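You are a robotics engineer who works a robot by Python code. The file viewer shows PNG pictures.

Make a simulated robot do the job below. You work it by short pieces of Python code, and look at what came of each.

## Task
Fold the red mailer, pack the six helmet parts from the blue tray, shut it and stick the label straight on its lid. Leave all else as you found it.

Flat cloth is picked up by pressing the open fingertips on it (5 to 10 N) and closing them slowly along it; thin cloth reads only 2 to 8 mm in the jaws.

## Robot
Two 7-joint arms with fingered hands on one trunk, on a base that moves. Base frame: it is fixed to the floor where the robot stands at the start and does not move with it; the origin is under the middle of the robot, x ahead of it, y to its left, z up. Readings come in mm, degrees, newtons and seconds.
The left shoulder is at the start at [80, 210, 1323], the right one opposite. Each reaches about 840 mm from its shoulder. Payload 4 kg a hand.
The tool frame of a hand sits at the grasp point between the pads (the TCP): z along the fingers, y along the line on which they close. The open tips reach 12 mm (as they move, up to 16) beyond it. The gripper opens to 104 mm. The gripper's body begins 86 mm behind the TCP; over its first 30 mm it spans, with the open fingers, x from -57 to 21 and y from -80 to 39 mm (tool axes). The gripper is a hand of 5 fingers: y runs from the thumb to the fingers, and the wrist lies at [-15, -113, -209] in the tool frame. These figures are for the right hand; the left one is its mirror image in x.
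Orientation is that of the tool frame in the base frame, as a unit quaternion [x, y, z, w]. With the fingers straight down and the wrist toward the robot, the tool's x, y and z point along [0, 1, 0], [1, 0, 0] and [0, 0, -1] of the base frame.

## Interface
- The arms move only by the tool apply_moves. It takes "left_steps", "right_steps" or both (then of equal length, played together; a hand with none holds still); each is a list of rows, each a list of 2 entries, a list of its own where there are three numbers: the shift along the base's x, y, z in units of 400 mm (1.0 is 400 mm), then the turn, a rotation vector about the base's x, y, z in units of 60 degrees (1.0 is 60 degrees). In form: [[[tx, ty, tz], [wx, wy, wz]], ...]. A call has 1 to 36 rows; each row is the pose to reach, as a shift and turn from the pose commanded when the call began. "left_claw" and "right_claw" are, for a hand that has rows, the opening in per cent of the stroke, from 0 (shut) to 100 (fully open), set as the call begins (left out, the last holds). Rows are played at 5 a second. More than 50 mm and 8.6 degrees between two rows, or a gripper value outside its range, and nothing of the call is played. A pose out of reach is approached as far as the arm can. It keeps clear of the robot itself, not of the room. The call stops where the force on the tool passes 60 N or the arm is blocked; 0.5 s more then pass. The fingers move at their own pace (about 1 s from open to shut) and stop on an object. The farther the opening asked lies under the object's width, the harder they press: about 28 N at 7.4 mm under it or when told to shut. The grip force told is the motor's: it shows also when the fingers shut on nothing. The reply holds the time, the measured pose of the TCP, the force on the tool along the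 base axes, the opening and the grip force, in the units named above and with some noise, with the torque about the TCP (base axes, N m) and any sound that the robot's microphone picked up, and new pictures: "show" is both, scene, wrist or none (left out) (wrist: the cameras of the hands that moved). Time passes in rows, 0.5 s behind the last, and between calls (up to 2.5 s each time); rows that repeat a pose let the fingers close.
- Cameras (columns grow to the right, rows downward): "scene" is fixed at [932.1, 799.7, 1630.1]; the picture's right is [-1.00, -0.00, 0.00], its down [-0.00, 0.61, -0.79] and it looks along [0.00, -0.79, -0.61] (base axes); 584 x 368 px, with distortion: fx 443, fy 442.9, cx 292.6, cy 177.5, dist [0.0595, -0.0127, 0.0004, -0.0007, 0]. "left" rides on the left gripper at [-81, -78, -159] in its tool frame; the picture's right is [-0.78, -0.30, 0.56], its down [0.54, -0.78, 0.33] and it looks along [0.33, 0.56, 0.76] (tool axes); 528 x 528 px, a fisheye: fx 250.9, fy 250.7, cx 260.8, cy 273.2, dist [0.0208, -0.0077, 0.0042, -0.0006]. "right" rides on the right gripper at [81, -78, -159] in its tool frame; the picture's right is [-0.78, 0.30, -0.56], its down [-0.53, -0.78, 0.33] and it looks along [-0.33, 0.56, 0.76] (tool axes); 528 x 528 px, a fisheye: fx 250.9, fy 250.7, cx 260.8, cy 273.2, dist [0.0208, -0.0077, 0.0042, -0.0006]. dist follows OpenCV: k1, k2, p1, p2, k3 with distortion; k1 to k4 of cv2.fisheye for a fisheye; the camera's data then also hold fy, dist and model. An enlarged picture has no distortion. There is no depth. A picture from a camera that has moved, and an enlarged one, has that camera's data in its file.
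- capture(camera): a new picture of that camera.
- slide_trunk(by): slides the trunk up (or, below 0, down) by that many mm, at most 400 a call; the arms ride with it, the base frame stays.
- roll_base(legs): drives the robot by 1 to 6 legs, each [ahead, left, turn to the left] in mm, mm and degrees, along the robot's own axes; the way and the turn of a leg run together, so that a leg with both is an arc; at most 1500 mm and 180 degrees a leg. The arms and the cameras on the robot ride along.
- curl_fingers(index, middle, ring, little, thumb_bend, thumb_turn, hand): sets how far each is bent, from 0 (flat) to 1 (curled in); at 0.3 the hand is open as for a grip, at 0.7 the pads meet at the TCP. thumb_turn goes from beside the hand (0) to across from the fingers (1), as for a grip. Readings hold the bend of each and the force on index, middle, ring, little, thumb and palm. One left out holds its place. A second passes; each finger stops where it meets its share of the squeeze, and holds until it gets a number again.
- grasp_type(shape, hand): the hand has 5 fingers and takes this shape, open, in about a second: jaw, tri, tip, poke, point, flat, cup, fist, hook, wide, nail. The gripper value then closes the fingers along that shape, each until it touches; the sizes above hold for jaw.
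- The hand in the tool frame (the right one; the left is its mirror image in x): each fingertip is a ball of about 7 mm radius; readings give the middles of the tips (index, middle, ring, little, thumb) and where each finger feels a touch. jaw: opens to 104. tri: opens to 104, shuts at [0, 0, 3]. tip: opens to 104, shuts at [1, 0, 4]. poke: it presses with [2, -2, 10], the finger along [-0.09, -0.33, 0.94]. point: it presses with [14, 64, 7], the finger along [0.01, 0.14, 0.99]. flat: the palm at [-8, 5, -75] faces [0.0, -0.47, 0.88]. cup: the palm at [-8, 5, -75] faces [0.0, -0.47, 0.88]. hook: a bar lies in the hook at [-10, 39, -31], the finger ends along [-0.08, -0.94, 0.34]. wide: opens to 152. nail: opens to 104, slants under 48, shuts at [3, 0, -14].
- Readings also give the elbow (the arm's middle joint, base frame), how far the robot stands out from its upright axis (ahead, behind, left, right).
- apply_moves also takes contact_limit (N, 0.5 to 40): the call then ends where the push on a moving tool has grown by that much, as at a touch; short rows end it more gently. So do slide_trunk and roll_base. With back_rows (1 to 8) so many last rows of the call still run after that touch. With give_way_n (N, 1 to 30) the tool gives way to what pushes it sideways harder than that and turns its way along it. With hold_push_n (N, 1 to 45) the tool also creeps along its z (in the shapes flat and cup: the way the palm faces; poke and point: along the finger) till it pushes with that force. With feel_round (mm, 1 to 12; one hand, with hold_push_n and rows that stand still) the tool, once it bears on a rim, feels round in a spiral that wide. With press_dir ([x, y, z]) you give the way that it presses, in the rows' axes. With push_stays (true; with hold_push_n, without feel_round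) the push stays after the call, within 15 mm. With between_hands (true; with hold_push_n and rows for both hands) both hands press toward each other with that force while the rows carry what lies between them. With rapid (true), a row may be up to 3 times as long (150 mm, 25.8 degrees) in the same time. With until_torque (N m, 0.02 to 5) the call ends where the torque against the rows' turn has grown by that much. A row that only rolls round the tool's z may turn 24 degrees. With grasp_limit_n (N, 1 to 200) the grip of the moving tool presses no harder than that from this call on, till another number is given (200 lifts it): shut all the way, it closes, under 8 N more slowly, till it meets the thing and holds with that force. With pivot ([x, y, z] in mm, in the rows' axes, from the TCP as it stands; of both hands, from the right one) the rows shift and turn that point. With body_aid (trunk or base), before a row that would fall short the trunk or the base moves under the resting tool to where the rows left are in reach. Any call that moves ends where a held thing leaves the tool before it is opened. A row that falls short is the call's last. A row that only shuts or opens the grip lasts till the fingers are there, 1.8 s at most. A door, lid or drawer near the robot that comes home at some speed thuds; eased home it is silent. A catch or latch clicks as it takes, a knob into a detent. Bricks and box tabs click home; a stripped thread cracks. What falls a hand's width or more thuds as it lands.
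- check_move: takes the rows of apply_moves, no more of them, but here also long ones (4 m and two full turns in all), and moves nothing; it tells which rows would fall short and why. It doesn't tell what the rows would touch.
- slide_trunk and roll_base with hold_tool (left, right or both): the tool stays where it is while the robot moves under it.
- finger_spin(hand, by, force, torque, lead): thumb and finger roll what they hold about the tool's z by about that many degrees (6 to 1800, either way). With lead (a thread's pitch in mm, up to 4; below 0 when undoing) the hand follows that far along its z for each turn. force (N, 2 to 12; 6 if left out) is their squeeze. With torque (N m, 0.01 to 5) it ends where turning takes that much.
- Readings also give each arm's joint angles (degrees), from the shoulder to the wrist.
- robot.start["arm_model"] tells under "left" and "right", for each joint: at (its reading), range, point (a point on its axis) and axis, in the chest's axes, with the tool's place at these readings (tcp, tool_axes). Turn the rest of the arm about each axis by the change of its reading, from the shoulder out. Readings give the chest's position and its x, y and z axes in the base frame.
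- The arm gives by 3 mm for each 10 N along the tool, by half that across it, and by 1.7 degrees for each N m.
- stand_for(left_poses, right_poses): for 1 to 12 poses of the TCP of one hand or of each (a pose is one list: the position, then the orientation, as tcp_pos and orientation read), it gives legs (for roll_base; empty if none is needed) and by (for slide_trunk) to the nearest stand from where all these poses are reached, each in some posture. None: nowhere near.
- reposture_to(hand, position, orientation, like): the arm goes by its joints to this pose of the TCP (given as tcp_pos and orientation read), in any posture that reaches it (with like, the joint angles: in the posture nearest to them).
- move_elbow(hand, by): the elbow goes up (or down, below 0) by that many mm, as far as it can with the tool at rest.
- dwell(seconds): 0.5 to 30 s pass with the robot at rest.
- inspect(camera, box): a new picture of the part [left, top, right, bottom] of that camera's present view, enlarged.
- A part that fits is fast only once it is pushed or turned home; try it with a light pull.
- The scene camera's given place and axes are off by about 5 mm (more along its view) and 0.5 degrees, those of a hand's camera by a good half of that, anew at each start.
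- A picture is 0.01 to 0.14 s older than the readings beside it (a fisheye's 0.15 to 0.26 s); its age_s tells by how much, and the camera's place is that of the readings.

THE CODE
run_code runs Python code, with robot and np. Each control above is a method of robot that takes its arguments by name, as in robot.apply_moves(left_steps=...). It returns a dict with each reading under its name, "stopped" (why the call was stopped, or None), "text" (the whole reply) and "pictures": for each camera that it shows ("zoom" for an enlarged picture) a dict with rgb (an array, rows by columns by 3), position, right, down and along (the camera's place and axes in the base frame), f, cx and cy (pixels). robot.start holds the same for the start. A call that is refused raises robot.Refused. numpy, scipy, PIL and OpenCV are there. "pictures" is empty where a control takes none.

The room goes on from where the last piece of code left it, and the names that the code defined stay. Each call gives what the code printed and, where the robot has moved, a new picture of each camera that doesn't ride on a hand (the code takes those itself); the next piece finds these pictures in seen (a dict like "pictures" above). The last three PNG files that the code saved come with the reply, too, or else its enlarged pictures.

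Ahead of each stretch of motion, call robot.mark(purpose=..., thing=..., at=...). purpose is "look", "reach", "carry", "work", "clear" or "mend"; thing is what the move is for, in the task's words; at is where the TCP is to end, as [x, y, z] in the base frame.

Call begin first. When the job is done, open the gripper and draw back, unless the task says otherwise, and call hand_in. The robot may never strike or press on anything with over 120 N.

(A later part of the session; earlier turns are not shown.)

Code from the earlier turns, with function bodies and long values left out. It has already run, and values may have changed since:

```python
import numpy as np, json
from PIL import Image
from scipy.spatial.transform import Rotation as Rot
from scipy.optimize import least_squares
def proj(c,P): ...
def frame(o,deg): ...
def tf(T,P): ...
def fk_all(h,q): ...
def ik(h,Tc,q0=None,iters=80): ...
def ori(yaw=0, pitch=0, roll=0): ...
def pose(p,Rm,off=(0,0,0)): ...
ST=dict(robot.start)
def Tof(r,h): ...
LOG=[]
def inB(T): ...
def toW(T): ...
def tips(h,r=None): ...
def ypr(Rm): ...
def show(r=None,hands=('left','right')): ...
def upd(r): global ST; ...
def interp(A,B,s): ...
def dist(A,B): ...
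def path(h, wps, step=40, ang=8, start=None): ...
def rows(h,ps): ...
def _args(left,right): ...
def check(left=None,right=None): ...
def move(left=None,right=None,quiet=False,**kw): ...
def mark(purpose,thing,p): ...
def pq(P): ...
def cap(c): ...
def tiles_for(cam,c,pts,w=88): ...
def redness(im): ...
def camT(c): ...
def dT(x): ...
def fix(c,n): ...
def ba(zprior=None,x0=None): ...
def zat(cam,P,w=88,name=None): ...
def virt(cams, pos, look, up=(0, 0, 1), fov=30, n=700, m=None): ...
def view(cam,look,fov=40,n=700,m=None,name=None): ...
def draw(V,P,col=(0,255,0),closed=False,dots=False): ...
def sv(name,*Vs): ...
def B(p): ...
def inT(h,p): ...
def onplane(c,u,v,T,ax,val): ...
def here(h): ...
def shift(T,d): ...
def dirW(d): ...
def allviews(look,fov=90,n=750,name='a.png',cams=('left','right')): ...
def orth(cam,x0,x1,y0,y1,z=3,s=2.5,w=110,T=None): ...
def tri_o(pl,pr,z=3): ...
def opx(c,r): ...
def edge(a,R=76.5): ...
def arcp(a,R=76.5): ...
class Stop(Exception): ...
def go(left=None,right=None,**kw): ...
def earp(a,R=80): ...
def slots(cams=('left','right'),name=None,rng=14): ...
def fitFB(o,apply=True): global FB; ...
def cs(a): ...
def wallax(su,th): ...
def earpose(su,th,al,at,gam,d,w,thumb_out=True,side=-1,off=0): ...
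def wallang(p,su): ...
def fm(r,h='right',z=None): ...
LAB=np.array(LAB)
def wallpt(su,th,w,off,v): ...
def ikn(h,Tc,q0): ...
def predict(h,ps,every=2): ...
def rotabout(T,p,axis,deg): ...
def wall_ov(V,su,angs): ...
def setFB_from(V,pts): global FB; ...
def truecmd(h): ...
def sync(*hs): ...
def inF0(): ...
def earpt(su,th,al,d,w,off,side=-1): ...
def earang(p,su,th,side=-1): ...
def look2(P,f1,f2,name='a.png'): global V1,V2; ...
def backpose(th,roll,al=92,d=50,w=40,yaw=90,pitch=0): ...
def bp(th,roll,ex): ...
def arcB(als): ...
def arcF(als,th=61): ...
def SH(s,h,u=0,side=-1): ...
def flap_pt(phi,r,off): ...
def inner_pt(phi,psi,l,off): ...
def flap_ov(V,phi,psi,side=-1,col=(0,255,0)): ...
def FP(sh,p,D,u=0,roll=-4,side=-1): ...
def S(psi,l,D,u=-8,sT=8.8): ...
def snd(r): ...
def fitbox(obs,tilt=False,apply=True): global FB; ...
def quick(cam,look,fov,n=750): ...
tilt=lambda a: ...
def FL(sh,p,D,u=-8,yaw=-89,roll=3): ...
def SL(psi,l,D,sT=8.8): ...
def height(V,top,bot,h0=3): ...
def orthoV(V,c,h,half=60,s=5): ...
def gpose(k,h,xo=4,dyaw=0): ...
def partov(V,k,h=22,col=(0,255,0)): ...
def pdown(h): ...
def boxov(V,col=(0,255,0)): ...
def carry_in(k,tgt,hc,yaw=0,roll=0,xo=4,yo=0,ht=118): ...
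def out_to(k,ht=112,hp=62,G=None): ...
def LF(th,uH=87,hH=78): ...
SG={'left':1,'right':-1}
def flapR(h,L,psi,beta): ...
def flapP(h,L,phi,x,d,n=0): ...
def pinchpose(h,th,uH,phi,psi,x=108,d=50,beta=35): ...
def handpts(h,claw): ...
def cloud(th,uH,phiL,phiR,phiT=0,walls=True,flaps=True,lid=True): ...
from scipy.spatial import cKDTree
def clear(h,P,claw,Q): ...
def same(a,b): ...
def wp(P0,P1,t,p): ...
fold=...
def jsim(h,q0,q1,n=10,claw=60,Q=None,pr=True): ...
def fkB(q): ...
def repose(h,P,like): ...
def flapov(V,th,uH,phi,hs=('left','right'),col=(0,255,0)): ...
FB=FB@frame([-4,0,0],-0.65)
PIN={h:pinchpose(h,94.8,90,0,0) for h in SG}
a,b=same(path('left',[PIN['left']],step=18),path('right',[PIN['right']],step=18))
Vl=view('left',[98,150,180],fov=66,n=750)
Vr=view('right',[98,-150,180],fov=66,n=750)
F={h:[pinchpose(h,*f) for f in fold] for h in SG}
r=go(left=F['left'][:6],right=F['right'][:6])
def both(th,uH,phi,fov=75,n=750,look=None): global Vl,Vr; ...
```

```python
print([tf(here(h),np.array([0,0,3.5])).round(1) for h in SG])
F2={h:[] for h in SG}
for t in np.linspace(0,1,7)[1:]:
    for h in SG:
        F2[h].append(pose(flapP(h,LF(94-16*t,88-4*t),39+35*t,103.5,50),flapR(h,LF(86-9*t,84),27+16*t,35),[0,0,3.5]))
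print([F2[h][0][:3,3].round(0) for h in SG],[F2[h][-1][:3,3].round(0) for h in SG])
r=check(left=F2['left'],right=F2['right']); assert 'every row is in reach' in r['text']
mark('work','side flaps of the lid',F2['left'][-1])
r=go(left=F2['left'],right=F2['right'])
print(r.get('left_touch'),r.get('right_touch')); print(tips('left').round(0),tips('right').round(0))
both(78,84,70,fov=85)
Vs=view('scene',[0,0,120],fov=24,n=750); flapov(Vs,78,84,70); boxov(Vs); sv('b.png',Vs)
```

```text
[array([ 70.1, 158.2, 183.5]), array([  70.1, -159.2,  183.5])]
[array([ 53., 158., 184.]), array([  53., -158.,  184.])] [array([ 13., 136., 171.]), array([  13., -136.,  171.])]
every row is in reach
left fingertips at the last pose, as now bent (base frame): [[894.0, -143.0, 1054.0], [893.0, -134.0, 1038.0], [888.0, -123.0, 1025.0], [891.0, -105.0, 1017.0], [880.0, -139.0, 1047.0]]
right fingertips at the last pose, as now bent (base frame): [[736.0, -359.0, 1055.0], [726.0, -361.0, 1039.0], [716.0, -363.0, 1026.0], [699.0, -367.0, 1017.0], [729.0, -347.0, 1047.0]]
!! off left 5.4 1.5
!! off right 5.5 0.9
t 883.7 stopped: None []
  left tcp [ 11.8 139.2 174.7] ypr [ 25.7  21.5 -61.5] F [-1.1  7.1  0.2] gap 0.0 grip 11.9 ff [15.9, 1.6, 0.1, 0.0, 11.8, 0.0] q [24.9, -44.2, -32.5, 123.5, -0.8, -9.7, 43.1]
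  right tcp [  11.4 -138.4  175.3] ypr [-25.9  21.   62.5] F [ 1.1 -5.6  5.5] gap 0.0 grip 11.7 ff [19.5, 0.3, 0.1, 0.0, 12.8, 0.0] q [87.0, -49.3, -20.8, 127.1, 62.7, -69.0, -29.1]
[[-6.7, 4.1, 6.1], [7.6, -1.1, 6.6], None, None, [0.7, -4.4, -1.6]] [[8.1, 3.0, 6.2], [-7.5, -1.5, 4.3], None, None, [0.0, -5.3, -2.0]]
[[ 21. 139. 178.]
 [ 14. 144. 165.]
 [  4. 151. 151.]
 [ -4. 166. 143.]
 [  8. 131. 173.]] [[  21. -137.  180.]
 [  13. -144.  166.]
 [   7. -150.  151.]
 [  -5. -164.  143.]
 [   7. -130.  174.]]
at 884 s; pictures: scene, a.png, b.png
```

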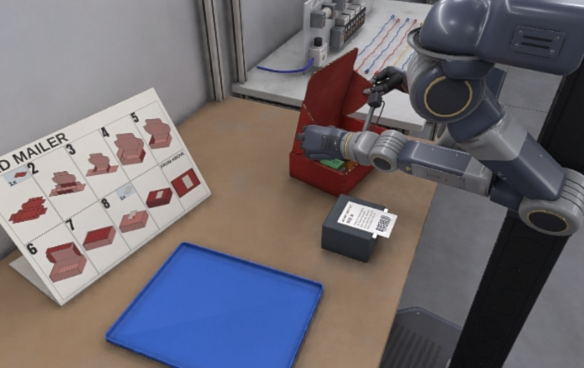

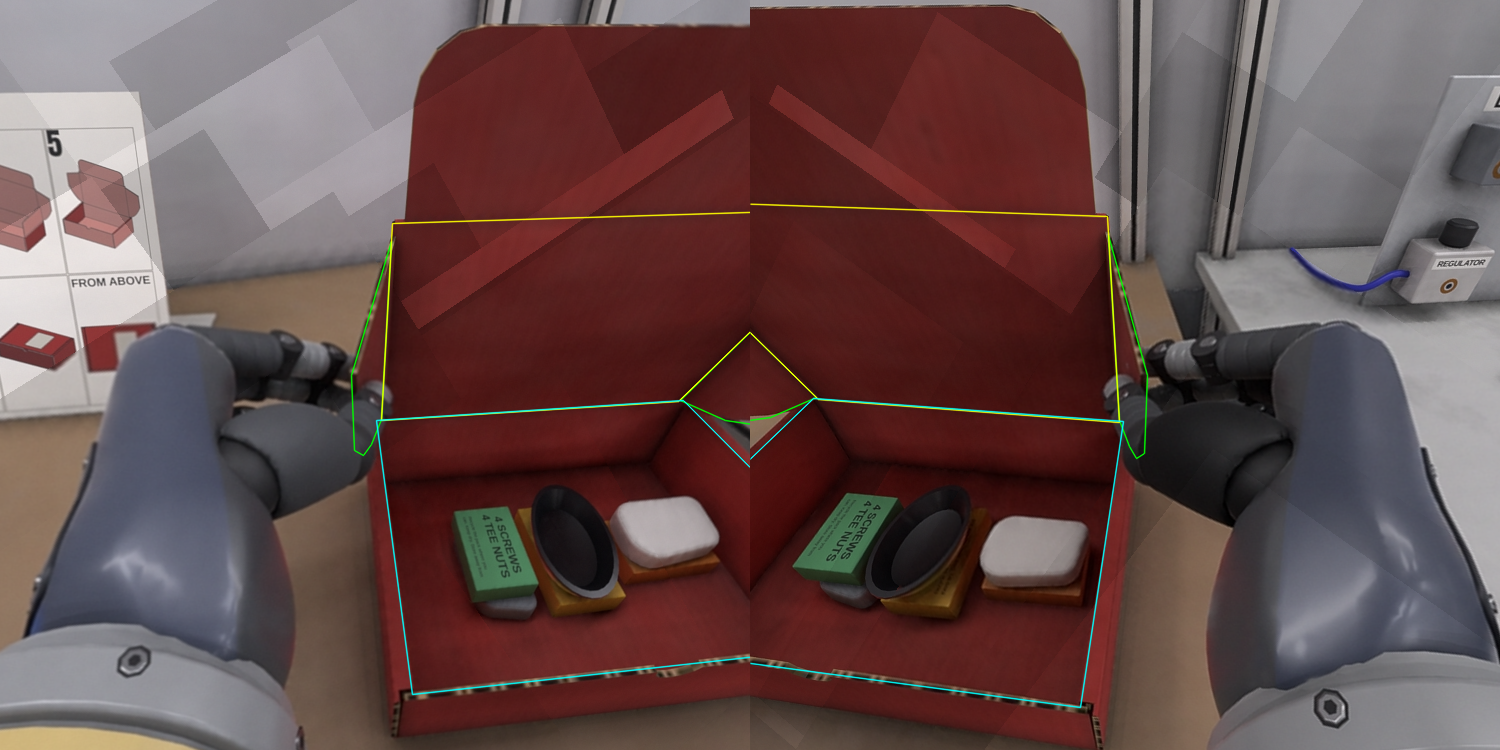

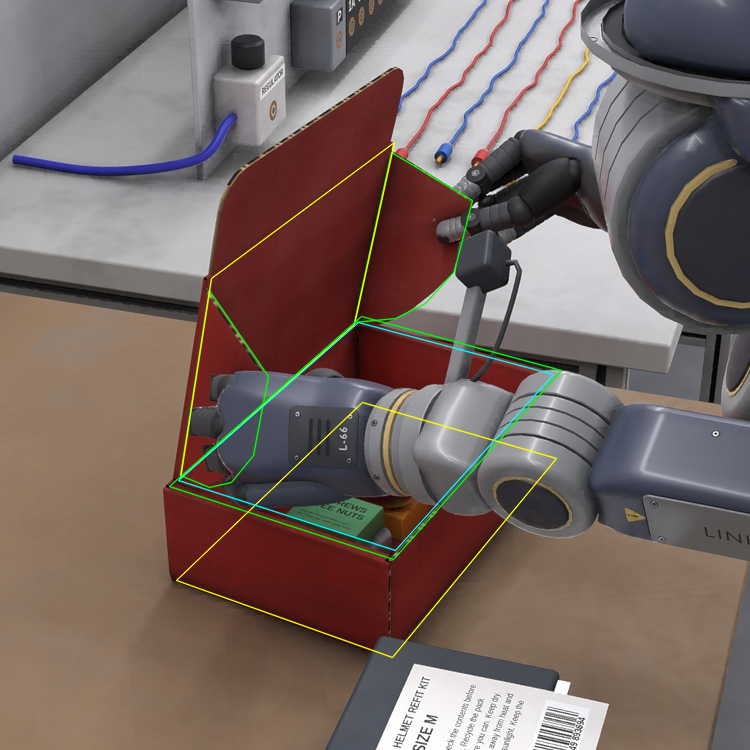

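```python
print(ST['left_fingertips'],ST['right_fingertips'])
def flapC(h,L,phi,x,d,n):
    s=SG[h]; p=np.radians(phi)
    return tf(L,np.array([x,s*(119+d*np.cos(p)+n*np.sin(p)),d*np.sin(p)-n*np.cos(p)]))
IDX={'left':[-6.1,21.6,3.8],'right':[6.1,21.6,3.8]}
Rcur={h:here(h)[:3,:3] for h in SG}; Rend={h:flapR(h,LF(90),14,46) for h in SG}
def slerp(A,Bm,t): return Rot.from_rotvec(Rot.from_matrix(Bm@A.T).as_rotvec()*t).as_matrix()@A
def pushpose(h,th,phi,x,d,t,n=4.5): return pose(flapC(h,LF(th,84),phi,x,d,n),slerp(Rcur[h],Rend[h],t),IDX[h])
seg1=[(78,74,111,44,0.0),(78,78,111,44,0.05),(77,85,110.5,44,0.15),(76,92,110,44,0.25),(75,97,109.5,44,0.35),(74,100,109,44,0.45)]
seg2=[(69,100,108.5,44,0.58),(64,100,108,44,0.7),(59,100,107.5,44,0.8),(54,100,107,44,0.9),(49,99,107,44,1),(44,98,107,44,1),(40,97,107,44,1),(37,96,107,44,1)]
S1={h:[pushpose(h,*s) for s in seg1] for h in SG}; S2={h:[pushpose(h,*s) for s in seg2] for h in SG}
for h in SG:
    print(h,[tuple(np.round(dist(a,b),0)) for a,b in zip([here(h)]+S1[h]+S2[h],S1[h]+S2[h])])
for s,P in zip(seg1+seg2,S1['left']+S2['left']):
    H,R=handpts('left',30); W=tf(P,H); Qq=cloud(s[0],84,s[1],s[1]); d=cKDTree(Qq).query(W)[0]-R; d[:2]=99; i=d.argsort()[:3]; print(s[:2],P[:3,3].round(0),[(int(k),round(d[k])) for k in i])
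predict('left',S1['left']+S2['left'],3); predict('right',S1['right']+S2['right'],3)
r=check(left=S1['left']+S2['left'],right=S1['right']+S2['right'])
```

```text
[[-5.3, 6.6, 4.6], [10.6, 3.1, 2.9], [27.6, -2.0, -1.6], [42.8, 2.0, -12.6], [-1.1, -9.0, 2.8]] [[7.0, 6.5, 5.2], [-10.4, 3.3, 1.8], [-26.9, 1.4, 0.4], [-42.1, 0.7, -12.2], [1.4, -9.1, 2.7]]
left [(np.float64(15.0), np.float64(0.0)), (np.float64(3.0), np.float64(2.0)), (np.float64(6.0), np.float64(4.0)), (np.float64(5.0), np.float64(4.0)), (np.float64(4.0), np.float64(4.0)), (np.float64(2.0), np.float64(4.0)), (np.float64(10.0), np.float64(5.0)), (np.float64(10.0), np.float64(4.0)), (np.float64(10.0), np.float64(4.0)), (np.float64(10.0), np.float64(4.0)), (np.float64(10.0), np.float64(4.0)), (np.float64(10.0), np.float64(0.0)), (np.float64(8.0), np.float64(0.0)), (np.float64(6.0), np.float64(0.0))]
right [(np.float64(15.0), np.float64(0.0)), (np.float64(3.0), np.float64(2.0)), (np.float64(6.0), np.float64(4.0)), (np.float64(5.0), np.float64(4.0)), (np.float64(4.0), np.float64(4.0)), (np.float64(2.0), np.float64(4.0)), (np.float64(10.0), np.float64(5.0)), (np.float64(10.0), np.float64(4.0)), (np.float64(10.0), np.float64(4.0)), (np.float64(10.0), np.float64(4.0)), (np.float64(10.0), np.float64(4.0)), (np.float64(10.0), np.float64(0.0)), (np.float64(8.0), np.float64(0.0)), (np.float64(6.0), np.float64(0.0))]
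(78, 74) [  2. 126. 171.] [(6, 3), (12, 9), (7, 14)]
(78, 78) [  0. 123. 171.] [(6, 3), (12, 11), (7, 15)]
(77, 85) [ -3. 119. 169.] [(6, 4), (12, 14), (7, 17)]
(76, 92) [ -6. 115. 168.] [(6, 6), (12, 17), (24, 18)]
(75, 97) [ -8. 112. 167.] [(6, 7), (24, 17), (7, 19)]
(74, 100) [-10. 111. 165.] [(6, 7), (24, 16), (7, 19)]
(69, 100) [-18. 113. 159.] [(6, 8), (24, 15), (2, 18)]
(64, 100) [-25. 114. 152.] [(6, 9), (24, 14), (2, 16)]
(59, 100) [-32. 115. 144.] [(6, 9), (24, 13), (2, 15)]
(54, 100) [-37. 116. 136.] [(6, 10), (24, 11), (2, 13)]
(49, 99) [-42. 118. 128.] [(24, 8), (6, 10), (2, 12)]
(44, 98) [-46. 119. 119.] [(24, 6), (6, 10), (2, 13)]
(40, 97) [-49. 120. 111.] [(24, 5), (6, 10), (12, 11)]
(37, 96) [-51. 120. 106.] [(24, 5), (12, 8), (6, 9)]
2 [ 21. -44. -32. 125.  -1. -14.  42.] elbow [-521.  192.  241.] wrist [-221.  187.  240.] 0.0
5 [ 14. -37. -28. 129.   3. -30.  40.] elbow [-505.  222.  218.] wrist [-208.  204.  262.] 0.0
8 [  4. -33. -16. 130.  15. -43.  32.] elbow [-492.  255.  203.] wrist [-199.  230.  269.] 0.0
11 [  0. -32.  -9. 129.  22. -48.  25.] elbow [-488.  264.  200.] wrist [-194.  243.  259.] 0.0
13 [ -1. -33.  -8. 127.  24. -45.  23.] elbow [-496.  266.  206.] wrist [-199.  245.  246.] 0.0
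2 [ 84. -50. -20. 129.  60. -72. -30.] elbow [-338.   88.  267.] wrist [-220. -187.  240.] 0.0
5 [ 82. -43. -23. 131.  51. -78. -23.] elbow [-344.   63.  240.] wrist [-208. -204.  262.] 0.0
8 [ 79. -34. -22. 130.  47. -88. -21.] elbow [-345.   26.  207.] wrist [-199. -230.  269.] 0.0
11 [ 78. -30. -20. 127.  45. -93. -24.] elbow [-345.   10.  196.] wrist [-194. -243.  259.] 0.0
13 [ 78. -31. -18. 125.  45. -92. -27.] elbow [-345.   14.  199.] wrist [-199. -245.  246.] 0.0
every row is in reach
left fingertips at the last pose, as now bent (base frame): [[831.0, -121.0, 984.0], [833.0, -107.0, 974.0], [833.0, -91.0, 966.0], [844.0, -75.0, 963.0], [818.0, -110.0, 982.0]]
right fingertips at the last pose, as now bent (base frame): [[696.0, -305.0, 985.0], [682.0, -311.0, 976.0], [670.0, -318.0, 965.0], [656.0, -331.0, 963.0], [681.0, -296.0, 983.0]]
at 884 s; pictures: scene
```

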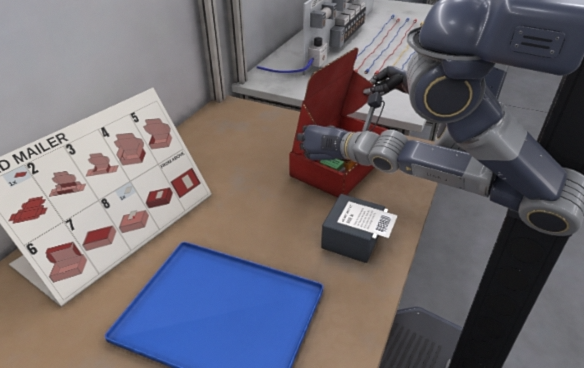

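```python
for l in LOG[-4:]: print(B(l['left_elbow']).round(0),B(l['right_elbow']).round(0),l['right_joint angles'])
print(B(ST['chest position']).round(0)); print(ST['text'][-900:])
c=fix(cap('scene'),'scene'); Image.fromarray(c['rgb']).resize((1168,736),Image.LANCZOS).save('a.png')
```

```text
[-237.  304.  160.] [-249. -294.  187.] [71.0, 32.1, -49.6, 89.8, 77.1, -79.0, 12.6]
[-241.  302.  156.] [-249. -294.  187.] [71.1, 32.1, -49.6, 89.8, 77.2, -79.0, 12.5]
[-394.  251.  160.] [-313.  -74.  157.] [89.8, -12.2, -45.0, 120.0, 49.3, -77.5, 5.4]
[-516.  175.  245.] [-325.   87.  266.] [87.0, -49.3, -20.8, 127.1, 62.7, -69.0, -29.1]
[-382.   56.  446.]
: [-2.4, -5.2, 5.5]
right_wrist_torque: [0.06, -0.14, -0.24]
right_finger_gap: 0.0
right_grasp_force: 11.7
right_shape: jaw
right_bend: [0.65, 0.71, 0.72, 0.72, 0.69, 1.0]
right_finger forces: [19.5, 0.3, 0.1, 0.0, 12.8, 0.0]
right_fingertips: [[7.0, 6.5, 5.2], [-10.4, 3.3, 1.8], [-26.9, 1.4, 0.4], [-42.1, 0.7, -12.2], [1.4, -9.1, 2.7]]
right_touch: [[8.1, 3.0, 6.2], [-7.5, -1.5, 4.3], -, -, [0.0, -5.3, -2.0]]
right_joint angles: [87.0, -49.3, -20.8, 127.1, 62.7, -69.0, -29.1]
right_elbow: [585.7, 24.4, 1144.6]
left joints allow a turn about the tool's z of: [190.0, 0.0]
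right joints allow a turn about the tool's z of: [80.0, -210.0]
trunk travel left (down, up): [-701.0, 139.0]
robot x, y, heading: [521.4, 32.6, -33.4]
stands out: [417.0, 270.0, 296.0, 305.0]
chest position: [521.3, 32.9, 1324.5]
chest axes: [[0.8354, -0.5496, -0.0005], [0.5496, 0.8354, -0.0002], [0.0005, -0.0001, 1.0]]
at 884 s; pictures: a.png
```

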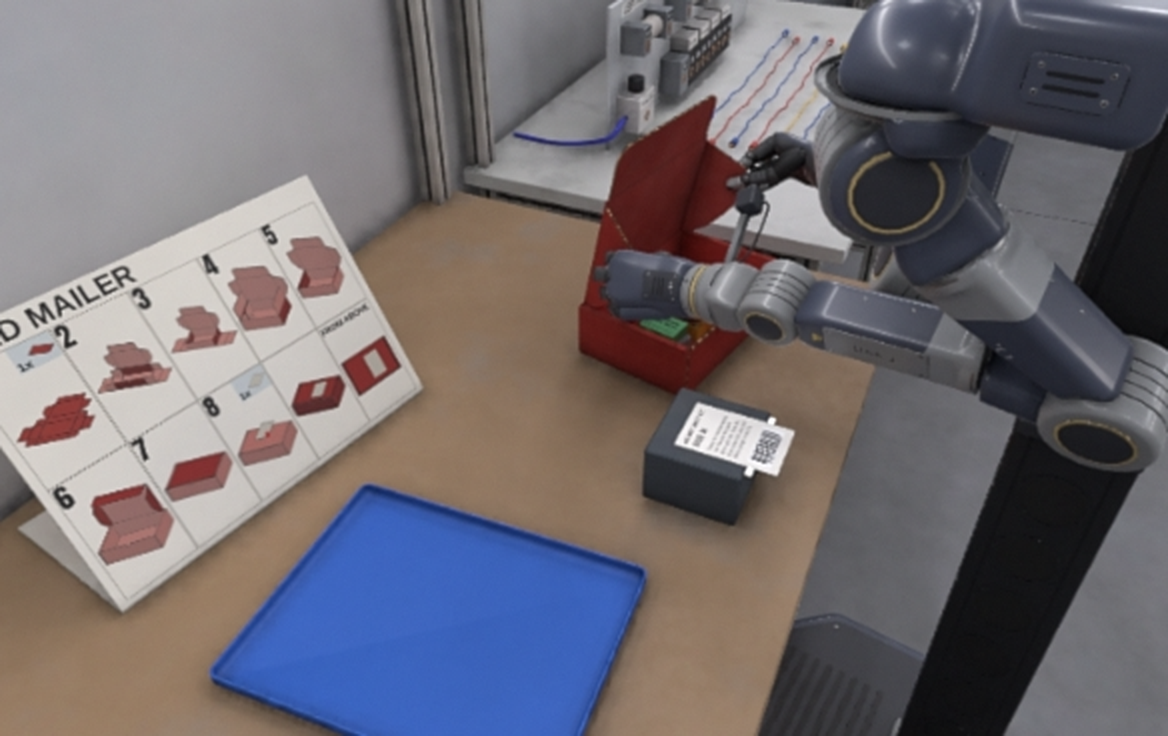

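```python
mark('work','side flaps of the lid',S1['left'][-1])
r=go(left=S1['left'],right=S1['right'],left_claw=30,right_claw=30)
print(r.get('left_touch'),r.get('right_touch')); print(tips('left').round(0),tips('right').round(0)); print(B(r['right_elbow']).round(0))
both(74,84,100,fov=85)
Vs=view('scene',[0,0,120],fov=24,n=750); flapov(Vs,74,84,100); boxov(Vs); sv('b.png',Vs)
```

```text
t 885.7 stopped: None []
  left tcp [-10.  112.3 167.3] ypr [ 21.1  11.1 -52.8] F [0.6 0.8 0.7] gap 30.9 grip 0.1 ff [1.8, 0.0, 0.0, 0.0, 0.0, 0.1] q [9.6, -36.5, -26.2, 129.4, -2.6, -30.0, 46.7]
  right tcp [  -9.7 -111.6  164.9] ypr [-21.7  10.6  53.6] F [ 0.9 -1.8  0.8] gap 35.4 grip 0.0 ff [2.1, 0.1, 0.1, 0.0, 0.0, 0.0] q [80.4, -43.6, -21.7, 131.7, 51.2, -77.4, -22.9]
[[-10.5, 24.4, 12.4], None, None, None, None] [[8.8, 25.9, 10.4], None, None, None, None]
[[ 13. 118. 173.]
 [  9. 127. 159.]
 [  4. 139. 148.]
 [ -2. 156. 143.]
 [-29.  99. 163.]] [[  15. -119.  171.]
 [   9. -127.  156.]
 [   4. -138.  146.]
 [  -3. -156.  140.]
 [ -30.  -98.  161.]]
[-348.   63.  245.]
at 886 s; pictures: scene, a.png, b.png
```

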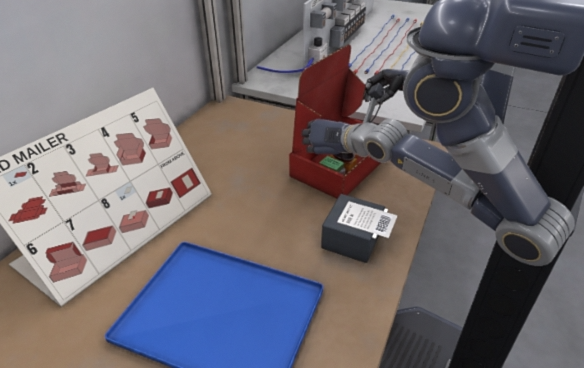

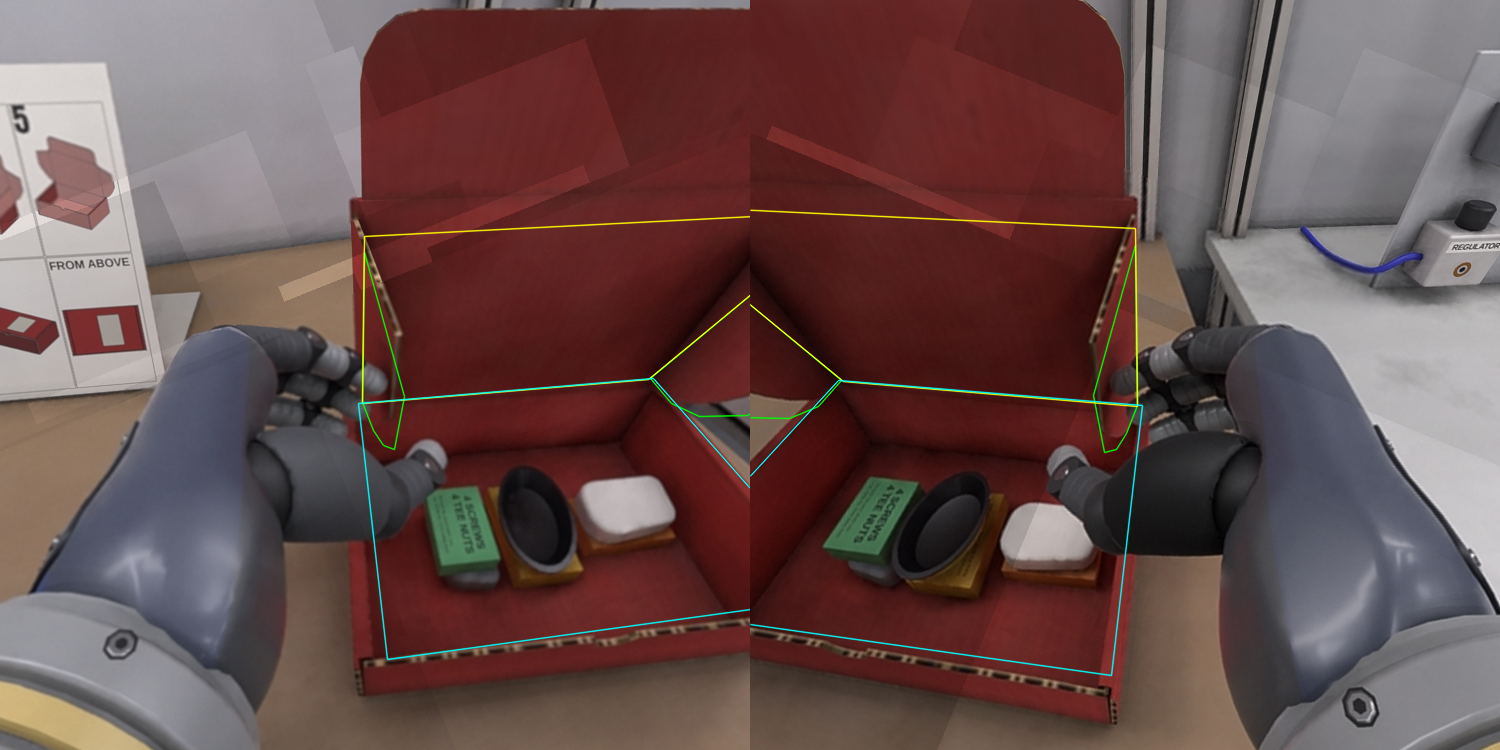

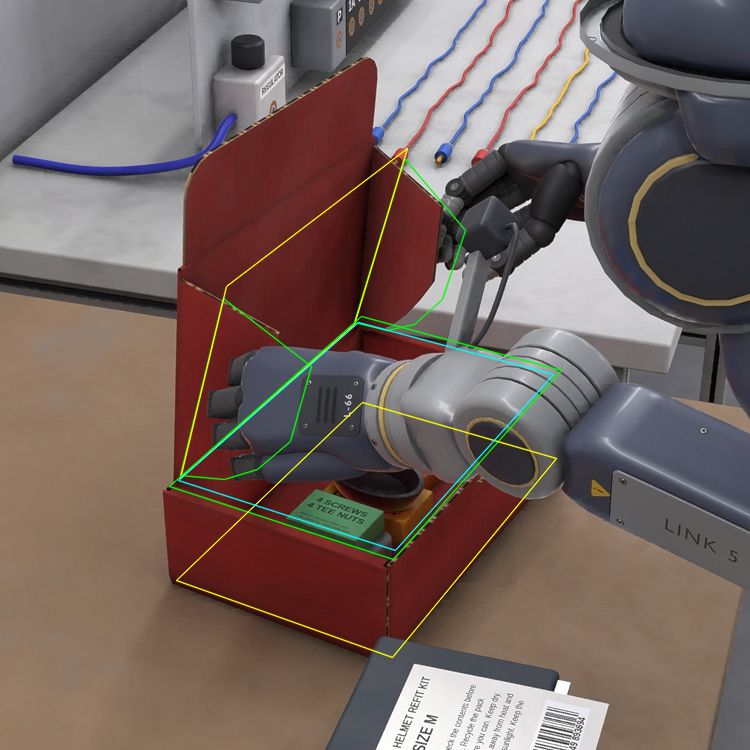

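```python
fitbox([(Vl,(82.5,-123.5,3),(622,443)),(Vl,(-85.5,132.5,0),(361,695)),(Vr,(82.5,123.5,3),(118,445)),(Vr,(-85.5,-132.5,0),(367,723))],apply=False)
for nm,V,px,vv in (('sceneTL',Vs,(178,270),121),('sceneTR',Vs,(376,143),-120),('L',Vl,(351,199),121),('R',Vr,(386,198),-121)):
    print(nm,onplane(V,*px,FB,1,vv).round(1), onplane(V,*px,FB,2,241.5).round(1))
def lidfit(obs,x0=(85,84)):
    def res(x):
        out=[]
        for V,P,px in obs:
            W=tf(FB,P(LF(x[0],x[1]),x[2:])); out+=list((proj(V,W)[0]-np.array(px))*np.linalg.norm(W-V['position'])/V['f'])
        return np.r_[out,(x[1]-85)*0.3]
    s=least_squares(res,x0); print(s.x.round(1),s.fun.round(1)); return s.x
x=lidfit([(Vl,lambda L,p:tf(L,np.array([164,121,0.])),(351,199)),(Vr,lambda L,p:tf(L,np.array([164,-121,0.])),(386,198)),
 (Vl,lambda L,p:flapP('left',L,p[0],132.5,65.5),(398,335)),(Vr,lambda L,p:flapP('right',L,p[1],132.5,65.5),(345,338)),
 (Vs,lambda L,p:tf(L,np.array([164,121,0.]))+[5,0,0],(178,270)),(Vs,lambda L,p:flapP('left',L,p[0],132.5,65.5)+[5,0,0],(278,332)),(Vs,lambda L,p:flapP('right',L,p[1],132.5,65.5)+[5,0,0],(443,206))],(85,84,95,95))
L=LF(x[0],x[1]); print([tf(np.linalg.inv(L),tips(h)[0]).round(1) for h in SG])
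```

```text
fit [-5.   4.2 -1.2] res [-3.7 -0.3 -0.1  3.4  4.  -2.9  0.3  1.6]
sceneTL [ 73.6 121.  238.6] [ 70.3 125.6 241.5]
sceneTR [  64.3 -120.   234.3] [  56.4 -105.4  241.5]
L [110.1 121.  225.8] [ 67.2 123.5 241.5]
R [  28.4 -121.   251.5] [  57.  -118.5  241.5]
[ 84.7  79.7 100.2  99.6] [ 3.   1.1  3.5 -2.6  0.8  2.3  1.8 -0.5  3.2 -1.5  0.9  1.4 -4.1 -2.5 -1.6]
[array([100.3, 118.3,  57.3]), array([  98.5, -119.1,   56. ])]
at 886 s; pictures: none, as the robot has not moved
```

```python
FB=FB@frame([-4,0,0],-1.0)
L0=LF(84.7,84); Rc={h:here(h)[:3,:3] for h in SG}; Rb={h:flapR(h,LF(62),-8,45) for h in SG}
I44={'left':np.array([-6.1,29.4,3.8]),'right':np.array([6.1,29.4,3.8])}; T44=np.array([0,-30.1,2.5])
def Lp(h,L,x,v,d): return tf(L,np.array([x,SG[h]*v,d],float))
def regrip(h):
    Rr=lambda t: slerp(Rc[h],Rb[h],t)
    out=[pose(flapC(h,L0,88,101,54,6),Rr(.12),IDX[h]),pose(flapC(h,L0,70,104,54,7),Rr(.3),I44[h]),pose(flapC(h,L0,50,110,54,14),Rr(.52),I44[h]),
         pose(Lp(h,L0,106,176,68),Rr(.74),T44),pose(Lp(h,L0,108,174,46),Rr(.92),T44),pose(Lp(h,L0,108,162,27),Rr(1),T44)]
    return out
def pushin(h): return [pose(flapC(h,L0,ph,108,39,6),Rb[h],T44) for ph in (52,64,76,87,96,101)]
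def spine(h,th,xt,phi=99.5):
    L=LF(th,84); P=pose([0,0,0],Rb[h]); iL=np.linalg.inv(L)
    dd=(iL[:3,:3]@(P[:3,:3]@(T44-I44[h])))[2]; d=dd-7.5; p=np.radians(phi)
    v=119+d/np.tan(p)+5.5/np.sin(p); return pose(Lp(h,L,xt,v,d),Rb[h],T44)
ths=[83,78,72,66,60,54,48,43,39,36]
RG={h:regrip(h) for h in SG}; PI={h:pushin(h) for h in SG}; SP={h:[spine(h,th,np.interp(th,[36,84],[122,108])) for th in ths] for h in SG}
h='left'; allp=RG[h]+PI[h]+SP[h]
st=[(84.7,p) for p in (88,70,52,52,52,52,52,64,76,87,96,101)]+[(t,99.5) for t in ths]
for P,s,Pp in zip(allp,st,[here(h)]+allp):
    H,R=handpts(h,44); W=tf(P,H); d=cKDTree(cloud(s[0],84,s[1],s[1])).query(W)[0]-R; i=d.argsort()[:3]; iL=np.linalg.inv(LF(s[0],84))
    print(s,np.round(dist(Pp,P)),'idx',tf(iL,tf(P,I44[h])).round(0),'th',tf(iL,tf(P,T44)).round(0),[(int(k),round(d[k])) for k in i])
for h in SG: predict(h,RG[h]+PI[h]+SP[h],4)
r=check(left=RG['left']+PI['left']+SP['left'],right=RG['right']+PI['right']+SP['right'])
```

```text
(84.7, 88) [15.  5.] idx [102. 130.  47.] th [ 93. 109. 102.] [(0, 2), (6, 12), (1, 13)]
(84.7, 70) [17.  8.] idx [104. 144.  48.] th [ 91. 129. 105.] [(0, 0), (6, 9), (1, 10)]
(84.7, 52) [30. 10.] idx [110. 164.  32.] th [ 93. 158.  89.] [(0, 9), (1, 17), (6, 18)]
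(84.7, 52) [30. 10.] idx [128. 173.  12.] th [106. 176.  68.] [(24, 16), (0, 28), (25, 31)]
(84.7, 52) [22.  8.] idx [132. 164.  -8.] th [108. 174.  46.] [(24, 8), (25, 19), (0, 32)]
(84.7, 52) [23.  3.] idx [134. 149. -25.] th [108. 162.  27.] [(24, 10), (25, 12), (26, 18)]
(84.7, 52) [14.  0.] idx [134. 134. -25.] th [108. 148.  27.] [(24, -1), (25, 1), (26, 4)]
(84.7, 64) [8. 0.] idx [134. 128. -20.] th [108. 141.  32.] [(24, -1), (25, 4), (26, 10)]
(84.7, 76) [8. 0.] idx [134. 121. -16.] th [108. 134.  36.] [(24, -2), (25, 7), (0, 10)]
(84.7, 87) [8. 0.] idx [134. 114. -14.] th [108. 127.  39.] [(24, -2), (0, 7), (25, 9)]
(84.7, 96) [6. 0.] idx [134. 107. -13.] th [108. 121.  39.] [(24, -2), (0, 7), (1, 9)]
(84.7, 101) [3. 0.] idx [134. 104. -13.] th [108. 117.  39.] [(24, -2), (0, 7), (1, 9)]
(83, 99.5) [9. 0.] idx [132. 103.  -8.] th [108. 117.  46.] [(24, -3), (0, 1), (1, 4)]
(78, 99.5) [12.  0.] idx [129. 103.  -8.] th [110. 117.  48.] [(24, -2), (0, 2), (1, 5)]
(72, 99.5) [14.  0.] idx [125. 103.  -8.] th [111. 116.  49.] [(24, -2), (0, 1), (6, 5)]
(66, 99.5) [13.  0.] idx [121. 103.  -8.] th [113. 116.  50.] [(24, -2), (0, 1), (6, 4)]
(60, 99.5) [13.  0.] idx [116. 103.  -8.] th [115. 116.  51.] [(24, -2), (0, 1), (6, 2)]
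(54, 99.5) [12.  0.] idx [112. 103.  -8.] th [117. 116.  51.] [(24, -2), (0, 1), (6, 1)]
(48, 99.5) [12.  0.] idx [108. 103.  -8.] th [118. 116.  50.] [(24, -2), (6, 0), (0, 1)]
(43, 99.5) [10.  0.] idx [104. 103.  -8.] th [120. 116.  49.] [(24, -2), (6, -1), (0, 1)]
(39, 99.5) [8. 0.] idx [102. 103.  -7.] th [121. 117.  47.] [(6, -2), (24, -2), (0, 1)]
(36, 99.5) [5. 0.] idx [100. 103.  -8.] th [122. 117.  46.] [(6, -2), (24, -2), (0, 1)]
3 [-42. -20.  47. 120.  66. -49.  -7.] elbow [-413.  322.  168.] wrist [-130.  333.  270.] 0.0
7 [-51.  -3.  57. 113.  61. -61. -18.] elbow [-345.  273.  147.] wrist [-77. 312. 277.] 0.0
11 [-54.  -6.  53. 115.  58. -55. -13.] elbow [-356.  290.  149.] wrist [-84. 288. 276.] 0.0
15 [-53. -22.  43. 119.  64. -40. -12.] elbow [-408.  353.  174.] wrist [-127.  287.  256.] 0.0
19 [-52. -32.  34. 117.  74. -27. -23.] elbow [-439.  387.  201.] wrist [-155.  287.  219.] 0.0
21 [-52. -34.  33. 116.  79. -25. -28.] elbow [-442.  392.  205.] wrist [-160.  287.  207.] 0.0
3 [ 80.  -3. -27. 113.  72. -91. -26.] elbow [-304. -122.  148.] wrist [-129. -334.  270.] 0.0
7 [ 73.   3. -34. 110.  73. -84. -28.] elbow [-298. -156.  146.] wrist [ -77. -312.  277.] 0.0
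11 [ 72.  -2. -35. 113.  70. -83. -29.] elbow [-307. -134.  147.] wrist [ -84. -288.  276.] 0.0
15 [ 76. -13. -28. 116.  69. -92. -38.] elbow [-321.  -79.  157.] wrist [-126. -287.  255.] 0.0
19 [ 78. -19. -21. 114.  69. -97. -49.] elbow [-326.  -44.  169.] wrist [-155. -287.  219.] 0.0
21 [ 78. -20. -20. 112.  68. -98. -52.] elbow [-327.  -39.  172.] wrist [-160. -287.  207.] 0.0
every row is in reach
left fingertips at the last pose, as now bent (base frame): [[858.0, -153.0, 1017.0], [871.0, -148.0, 1007.0], [885.0, -141.0, 1002.0], [901.0, -128.0, 1002.0], [835.0, -122.0, 993.0]]
right fingertips at the last pose, as now bent (base frame): [[732.0, -320.0, 1017.0], [731.0, -334.0, 1008.0], [727.0, -348.0, 1002.0], [720.0, -367.0, 1001.0], [694.0, -306.0, 993.0]]
at 886 s; pictures: scene
```

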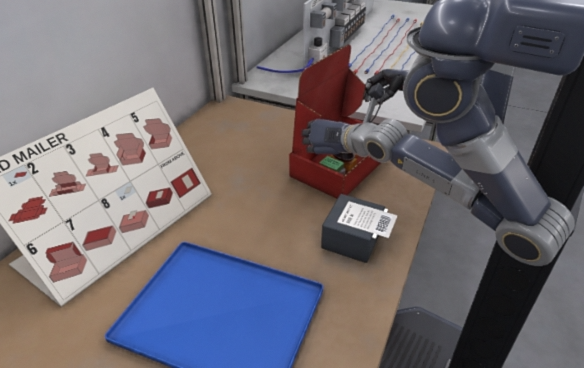

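```python
A={h:path(h,RG[h][:1]+[interp(RG[h][0],RG[h][1],.9)]+[interp(RG[h][1],RG[h][2],.7),interp(RG[h][2],RG[h][3],.5),interp(RG[h][3],RG[h][4],.3),RG[h][4]]+RG[h][5:]+PI[h],ang=8.5) for h in SG}
print(len(A['left']),len(A['right']))
a,b=(A['left'],A['right']) if len(A['left'])==len(A['right']) else same(A['left'],A['right'])
mark('mend','side flaps and lid',a[-1])
r=go(left=a,right=b,left_claw=44,right_claw=44)
print(r.get('left_touch'),r.get('right_touch')); iL=np.linalg.inv(L0); print(tf(iL,tips('left')).round(0),tf(iL,tips('right')).round(0)); print(B(r['right_elbow']).round(0),B(r['left_elbow']).round(0))
both(84.7,84,100,fov=85)
Vs=view('scene',[0,0,120],fov=24,n=750); flapov(Vs,84.7,84,100); boxov(Vs); sv('b.png',Vs)
```

```text
13 13
t 889.8 stopped: None []
  left tcp [ 60.7 115.7 195.4] ypr [-30.3  34.8 -34.4] F [0.7 0.8 0.6] gap 44.7 grip 0.1 ff [1.0, 0.0, 0.0, 0.0, 0.1, 0.1] q [-48.0, -7.4, 46.0, 115.8, 57.2, -53.3, -13.6]
  right tcp [  60.2 -114.4  198.1] ypr [30.9 34.5 35.4] F [ 0.4 -1.1  0.7] gap 45.9 grip 0.0 ff [0.4, 0.0, 0.0, 0.0, 0.0, 0.0] q [70.6, -2.7, -32.2, 113.7, 69.8, -83.7, -29.0]
[[-10.8, 26.8, 6.2], None, None, None, None] [[16.9, 29.8, -55.6], None, None, None, None]
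[[132. 104. -14.]
 [121. 117. -19.]
 [114. 131. -25.]
 [114. 151. -32.]
 [105. 118.  40.]] [[ 135. -103.  -13.]
 [ 124. -115.  -20.]
 [ 117. -128.  -25.]
 [ 116. -148.  -30.]
 [ 108. -116.   40.]]
[-308. -130.  150.] [-361.  292.  151.]
at 890 s; pictures: scene, a.png, b.png
```

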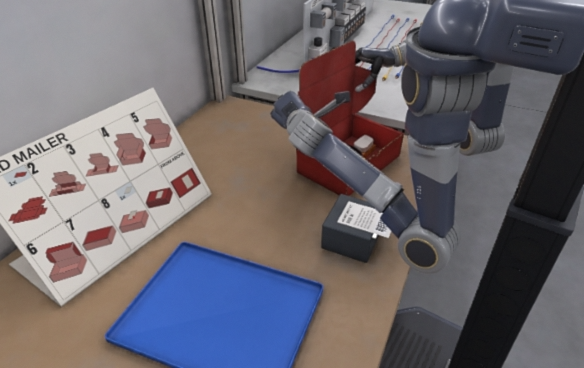

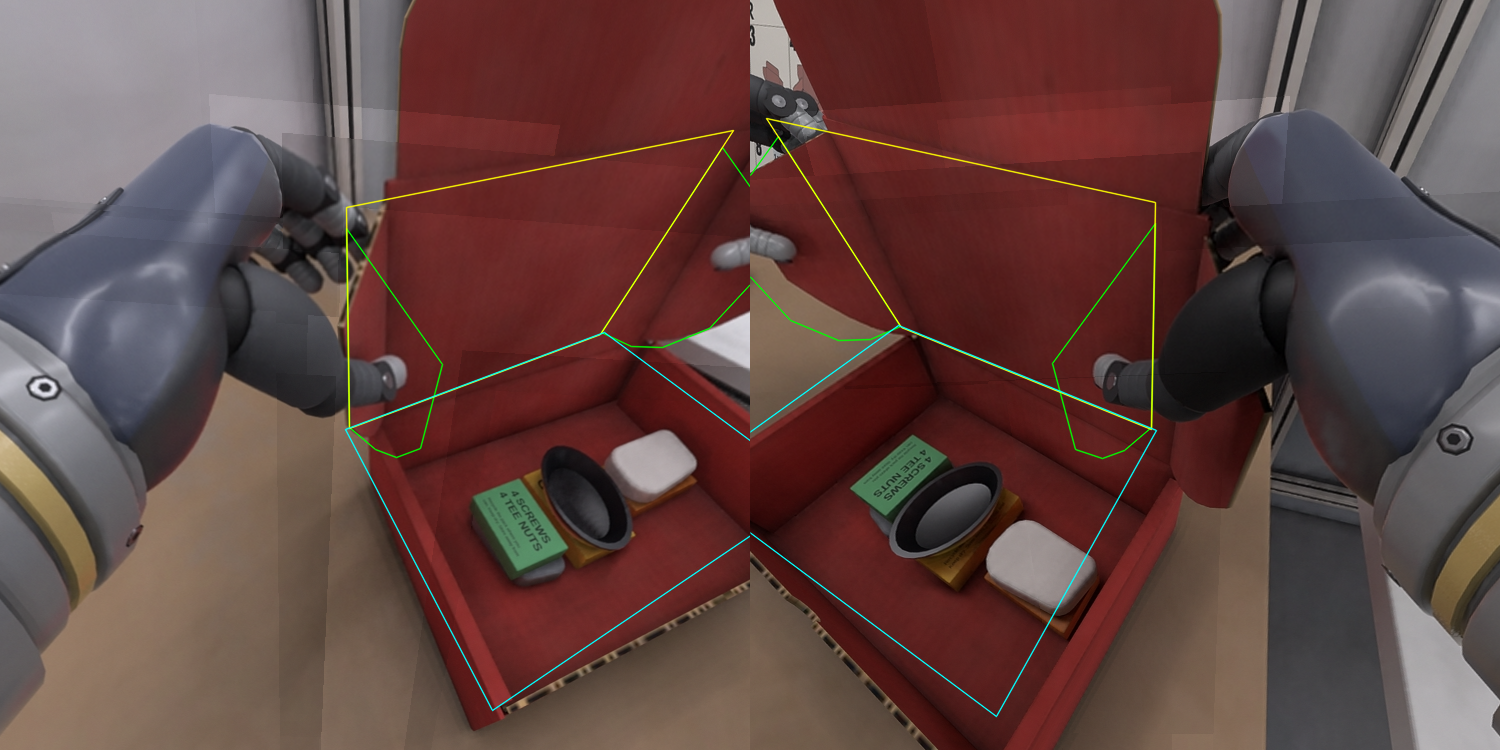

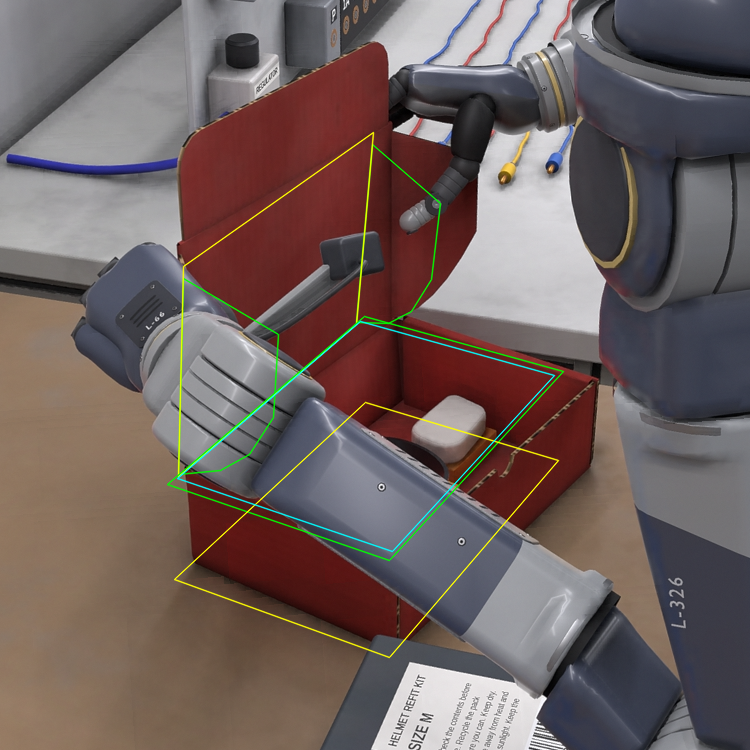

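```python
fitbox([(Vl,(82.5,-123.5,3),(617,400)),(Vl,(-85.5,132.5,0),(474,730)),(Vl,(84,132.5,0),(370,466)),(Vr,(82.5,123.5,3),(190,395)),(Vs,(89,132.5,0),(192,562)),(Vs,(-80.5,132.5,0),(398,640)),(Vs,(-80.5,-132.5,0),(591,473))])
inF0()
x=lidfit([(Vl,lambda L,p:tf(L,np.array([164,121,0.])),(385,181)),(Vr,lambda L,p:tf(L,np.array([164,-121,0.])),(460,217)),
 (Vs,lambda L,p:tf(L,np.array([164,121,0.]))+[5,0,0],(177,245)),(Vs,lambda L,p:flapP('right',L,p[1],69,65.5)+[5,0,0],(477,235)),
 (Vl,lambda L,p:flapP('left',L,p[0],132.5,65.5),(343,335)),(Vr,lambda L,p:flapP('right',L,p[1],69,65.5),(520,405))],(85,84,45,45))
Vl=view('left',[70,120,150],fov=90,n=750); Vr=view('right',[70,-120,150],fov=90,n=750)
for V in (Vl,Vr): flapov(V,x[0],x[1],x[2],('left',)); flapov(V,x[0],x[1],x[3],('right',)); boxov(V,(255,0,255))
sv('a.png',Vl,Vr)
Vs=view('scene',B(np.mean([p for p in (LAB.values() if isinstance(LAB,dict) else LAB)],0)),fov=12,n=600); draw(Vs,np.array([B(p) for p in (LAB.values() if isinstance(LAB,dict) else LAB)]),dots=True); sv('b.png',Vs)
iL=np.linalg.inv(LF(x[0],x[1])); print(tf(iL,tips('left')).round(0),tf(iL,tips('right')).round(0))
```

```text
fit [-15.7 -18.7  -5.7] res [-1.2  1.7 -4.  -1.4  1.  12.4  5.1  2.   2.3 -4.1 -3.   4.   0.1 -8.6]
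[ 83.4 114.   56.   34.5] [ -0.6  -1.6   6.4   1.3  -2.2  -3.8 -17.7 -10.1   0.8  -3.7   2.3  39.9   8.7]
[[134. 133.  10.]
 [124. 145.   6.]
 [117. 160.   2.]
 [117. 180.  -3.]
 [109. 141.  65.]] [[ 135.  -74.   -9.]
 [ 124.  -85.  -17.]
 [ 117.  -98.  -23.]
 [ 115. -117.  -31.]
 [ 110.  -92.   43.]]
at 890 s; pictures: a.png, b.png
```

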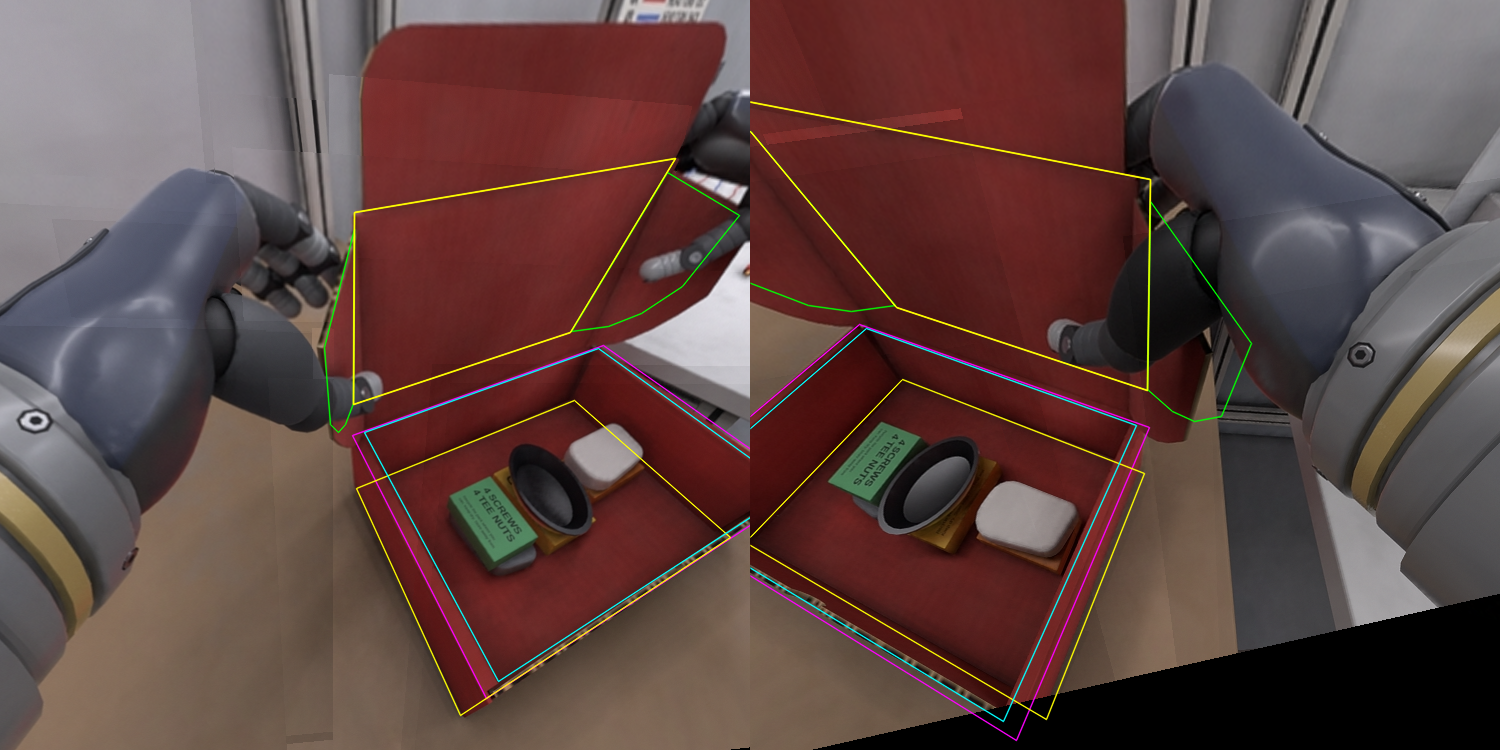

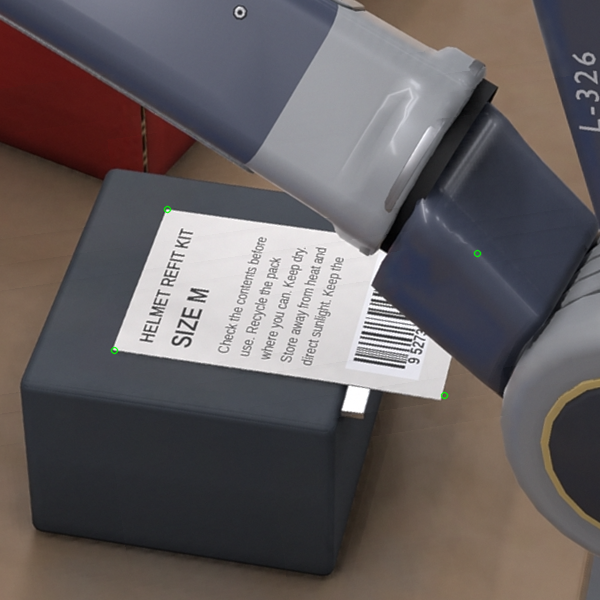

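```python
Vl=view('left',[40,60,130],fov=95,n=1000); Vr=view('right',[40,-60,130],fov=95,n=1000); Vs=view('scene',[10,-10,130],fov=24,n=1000)
sv('a.png',Vl); sv('b.png',Vr); sv('c.png',Vs)
```

```text
at 890 s; pictures: a.png, b.png, c.png
```

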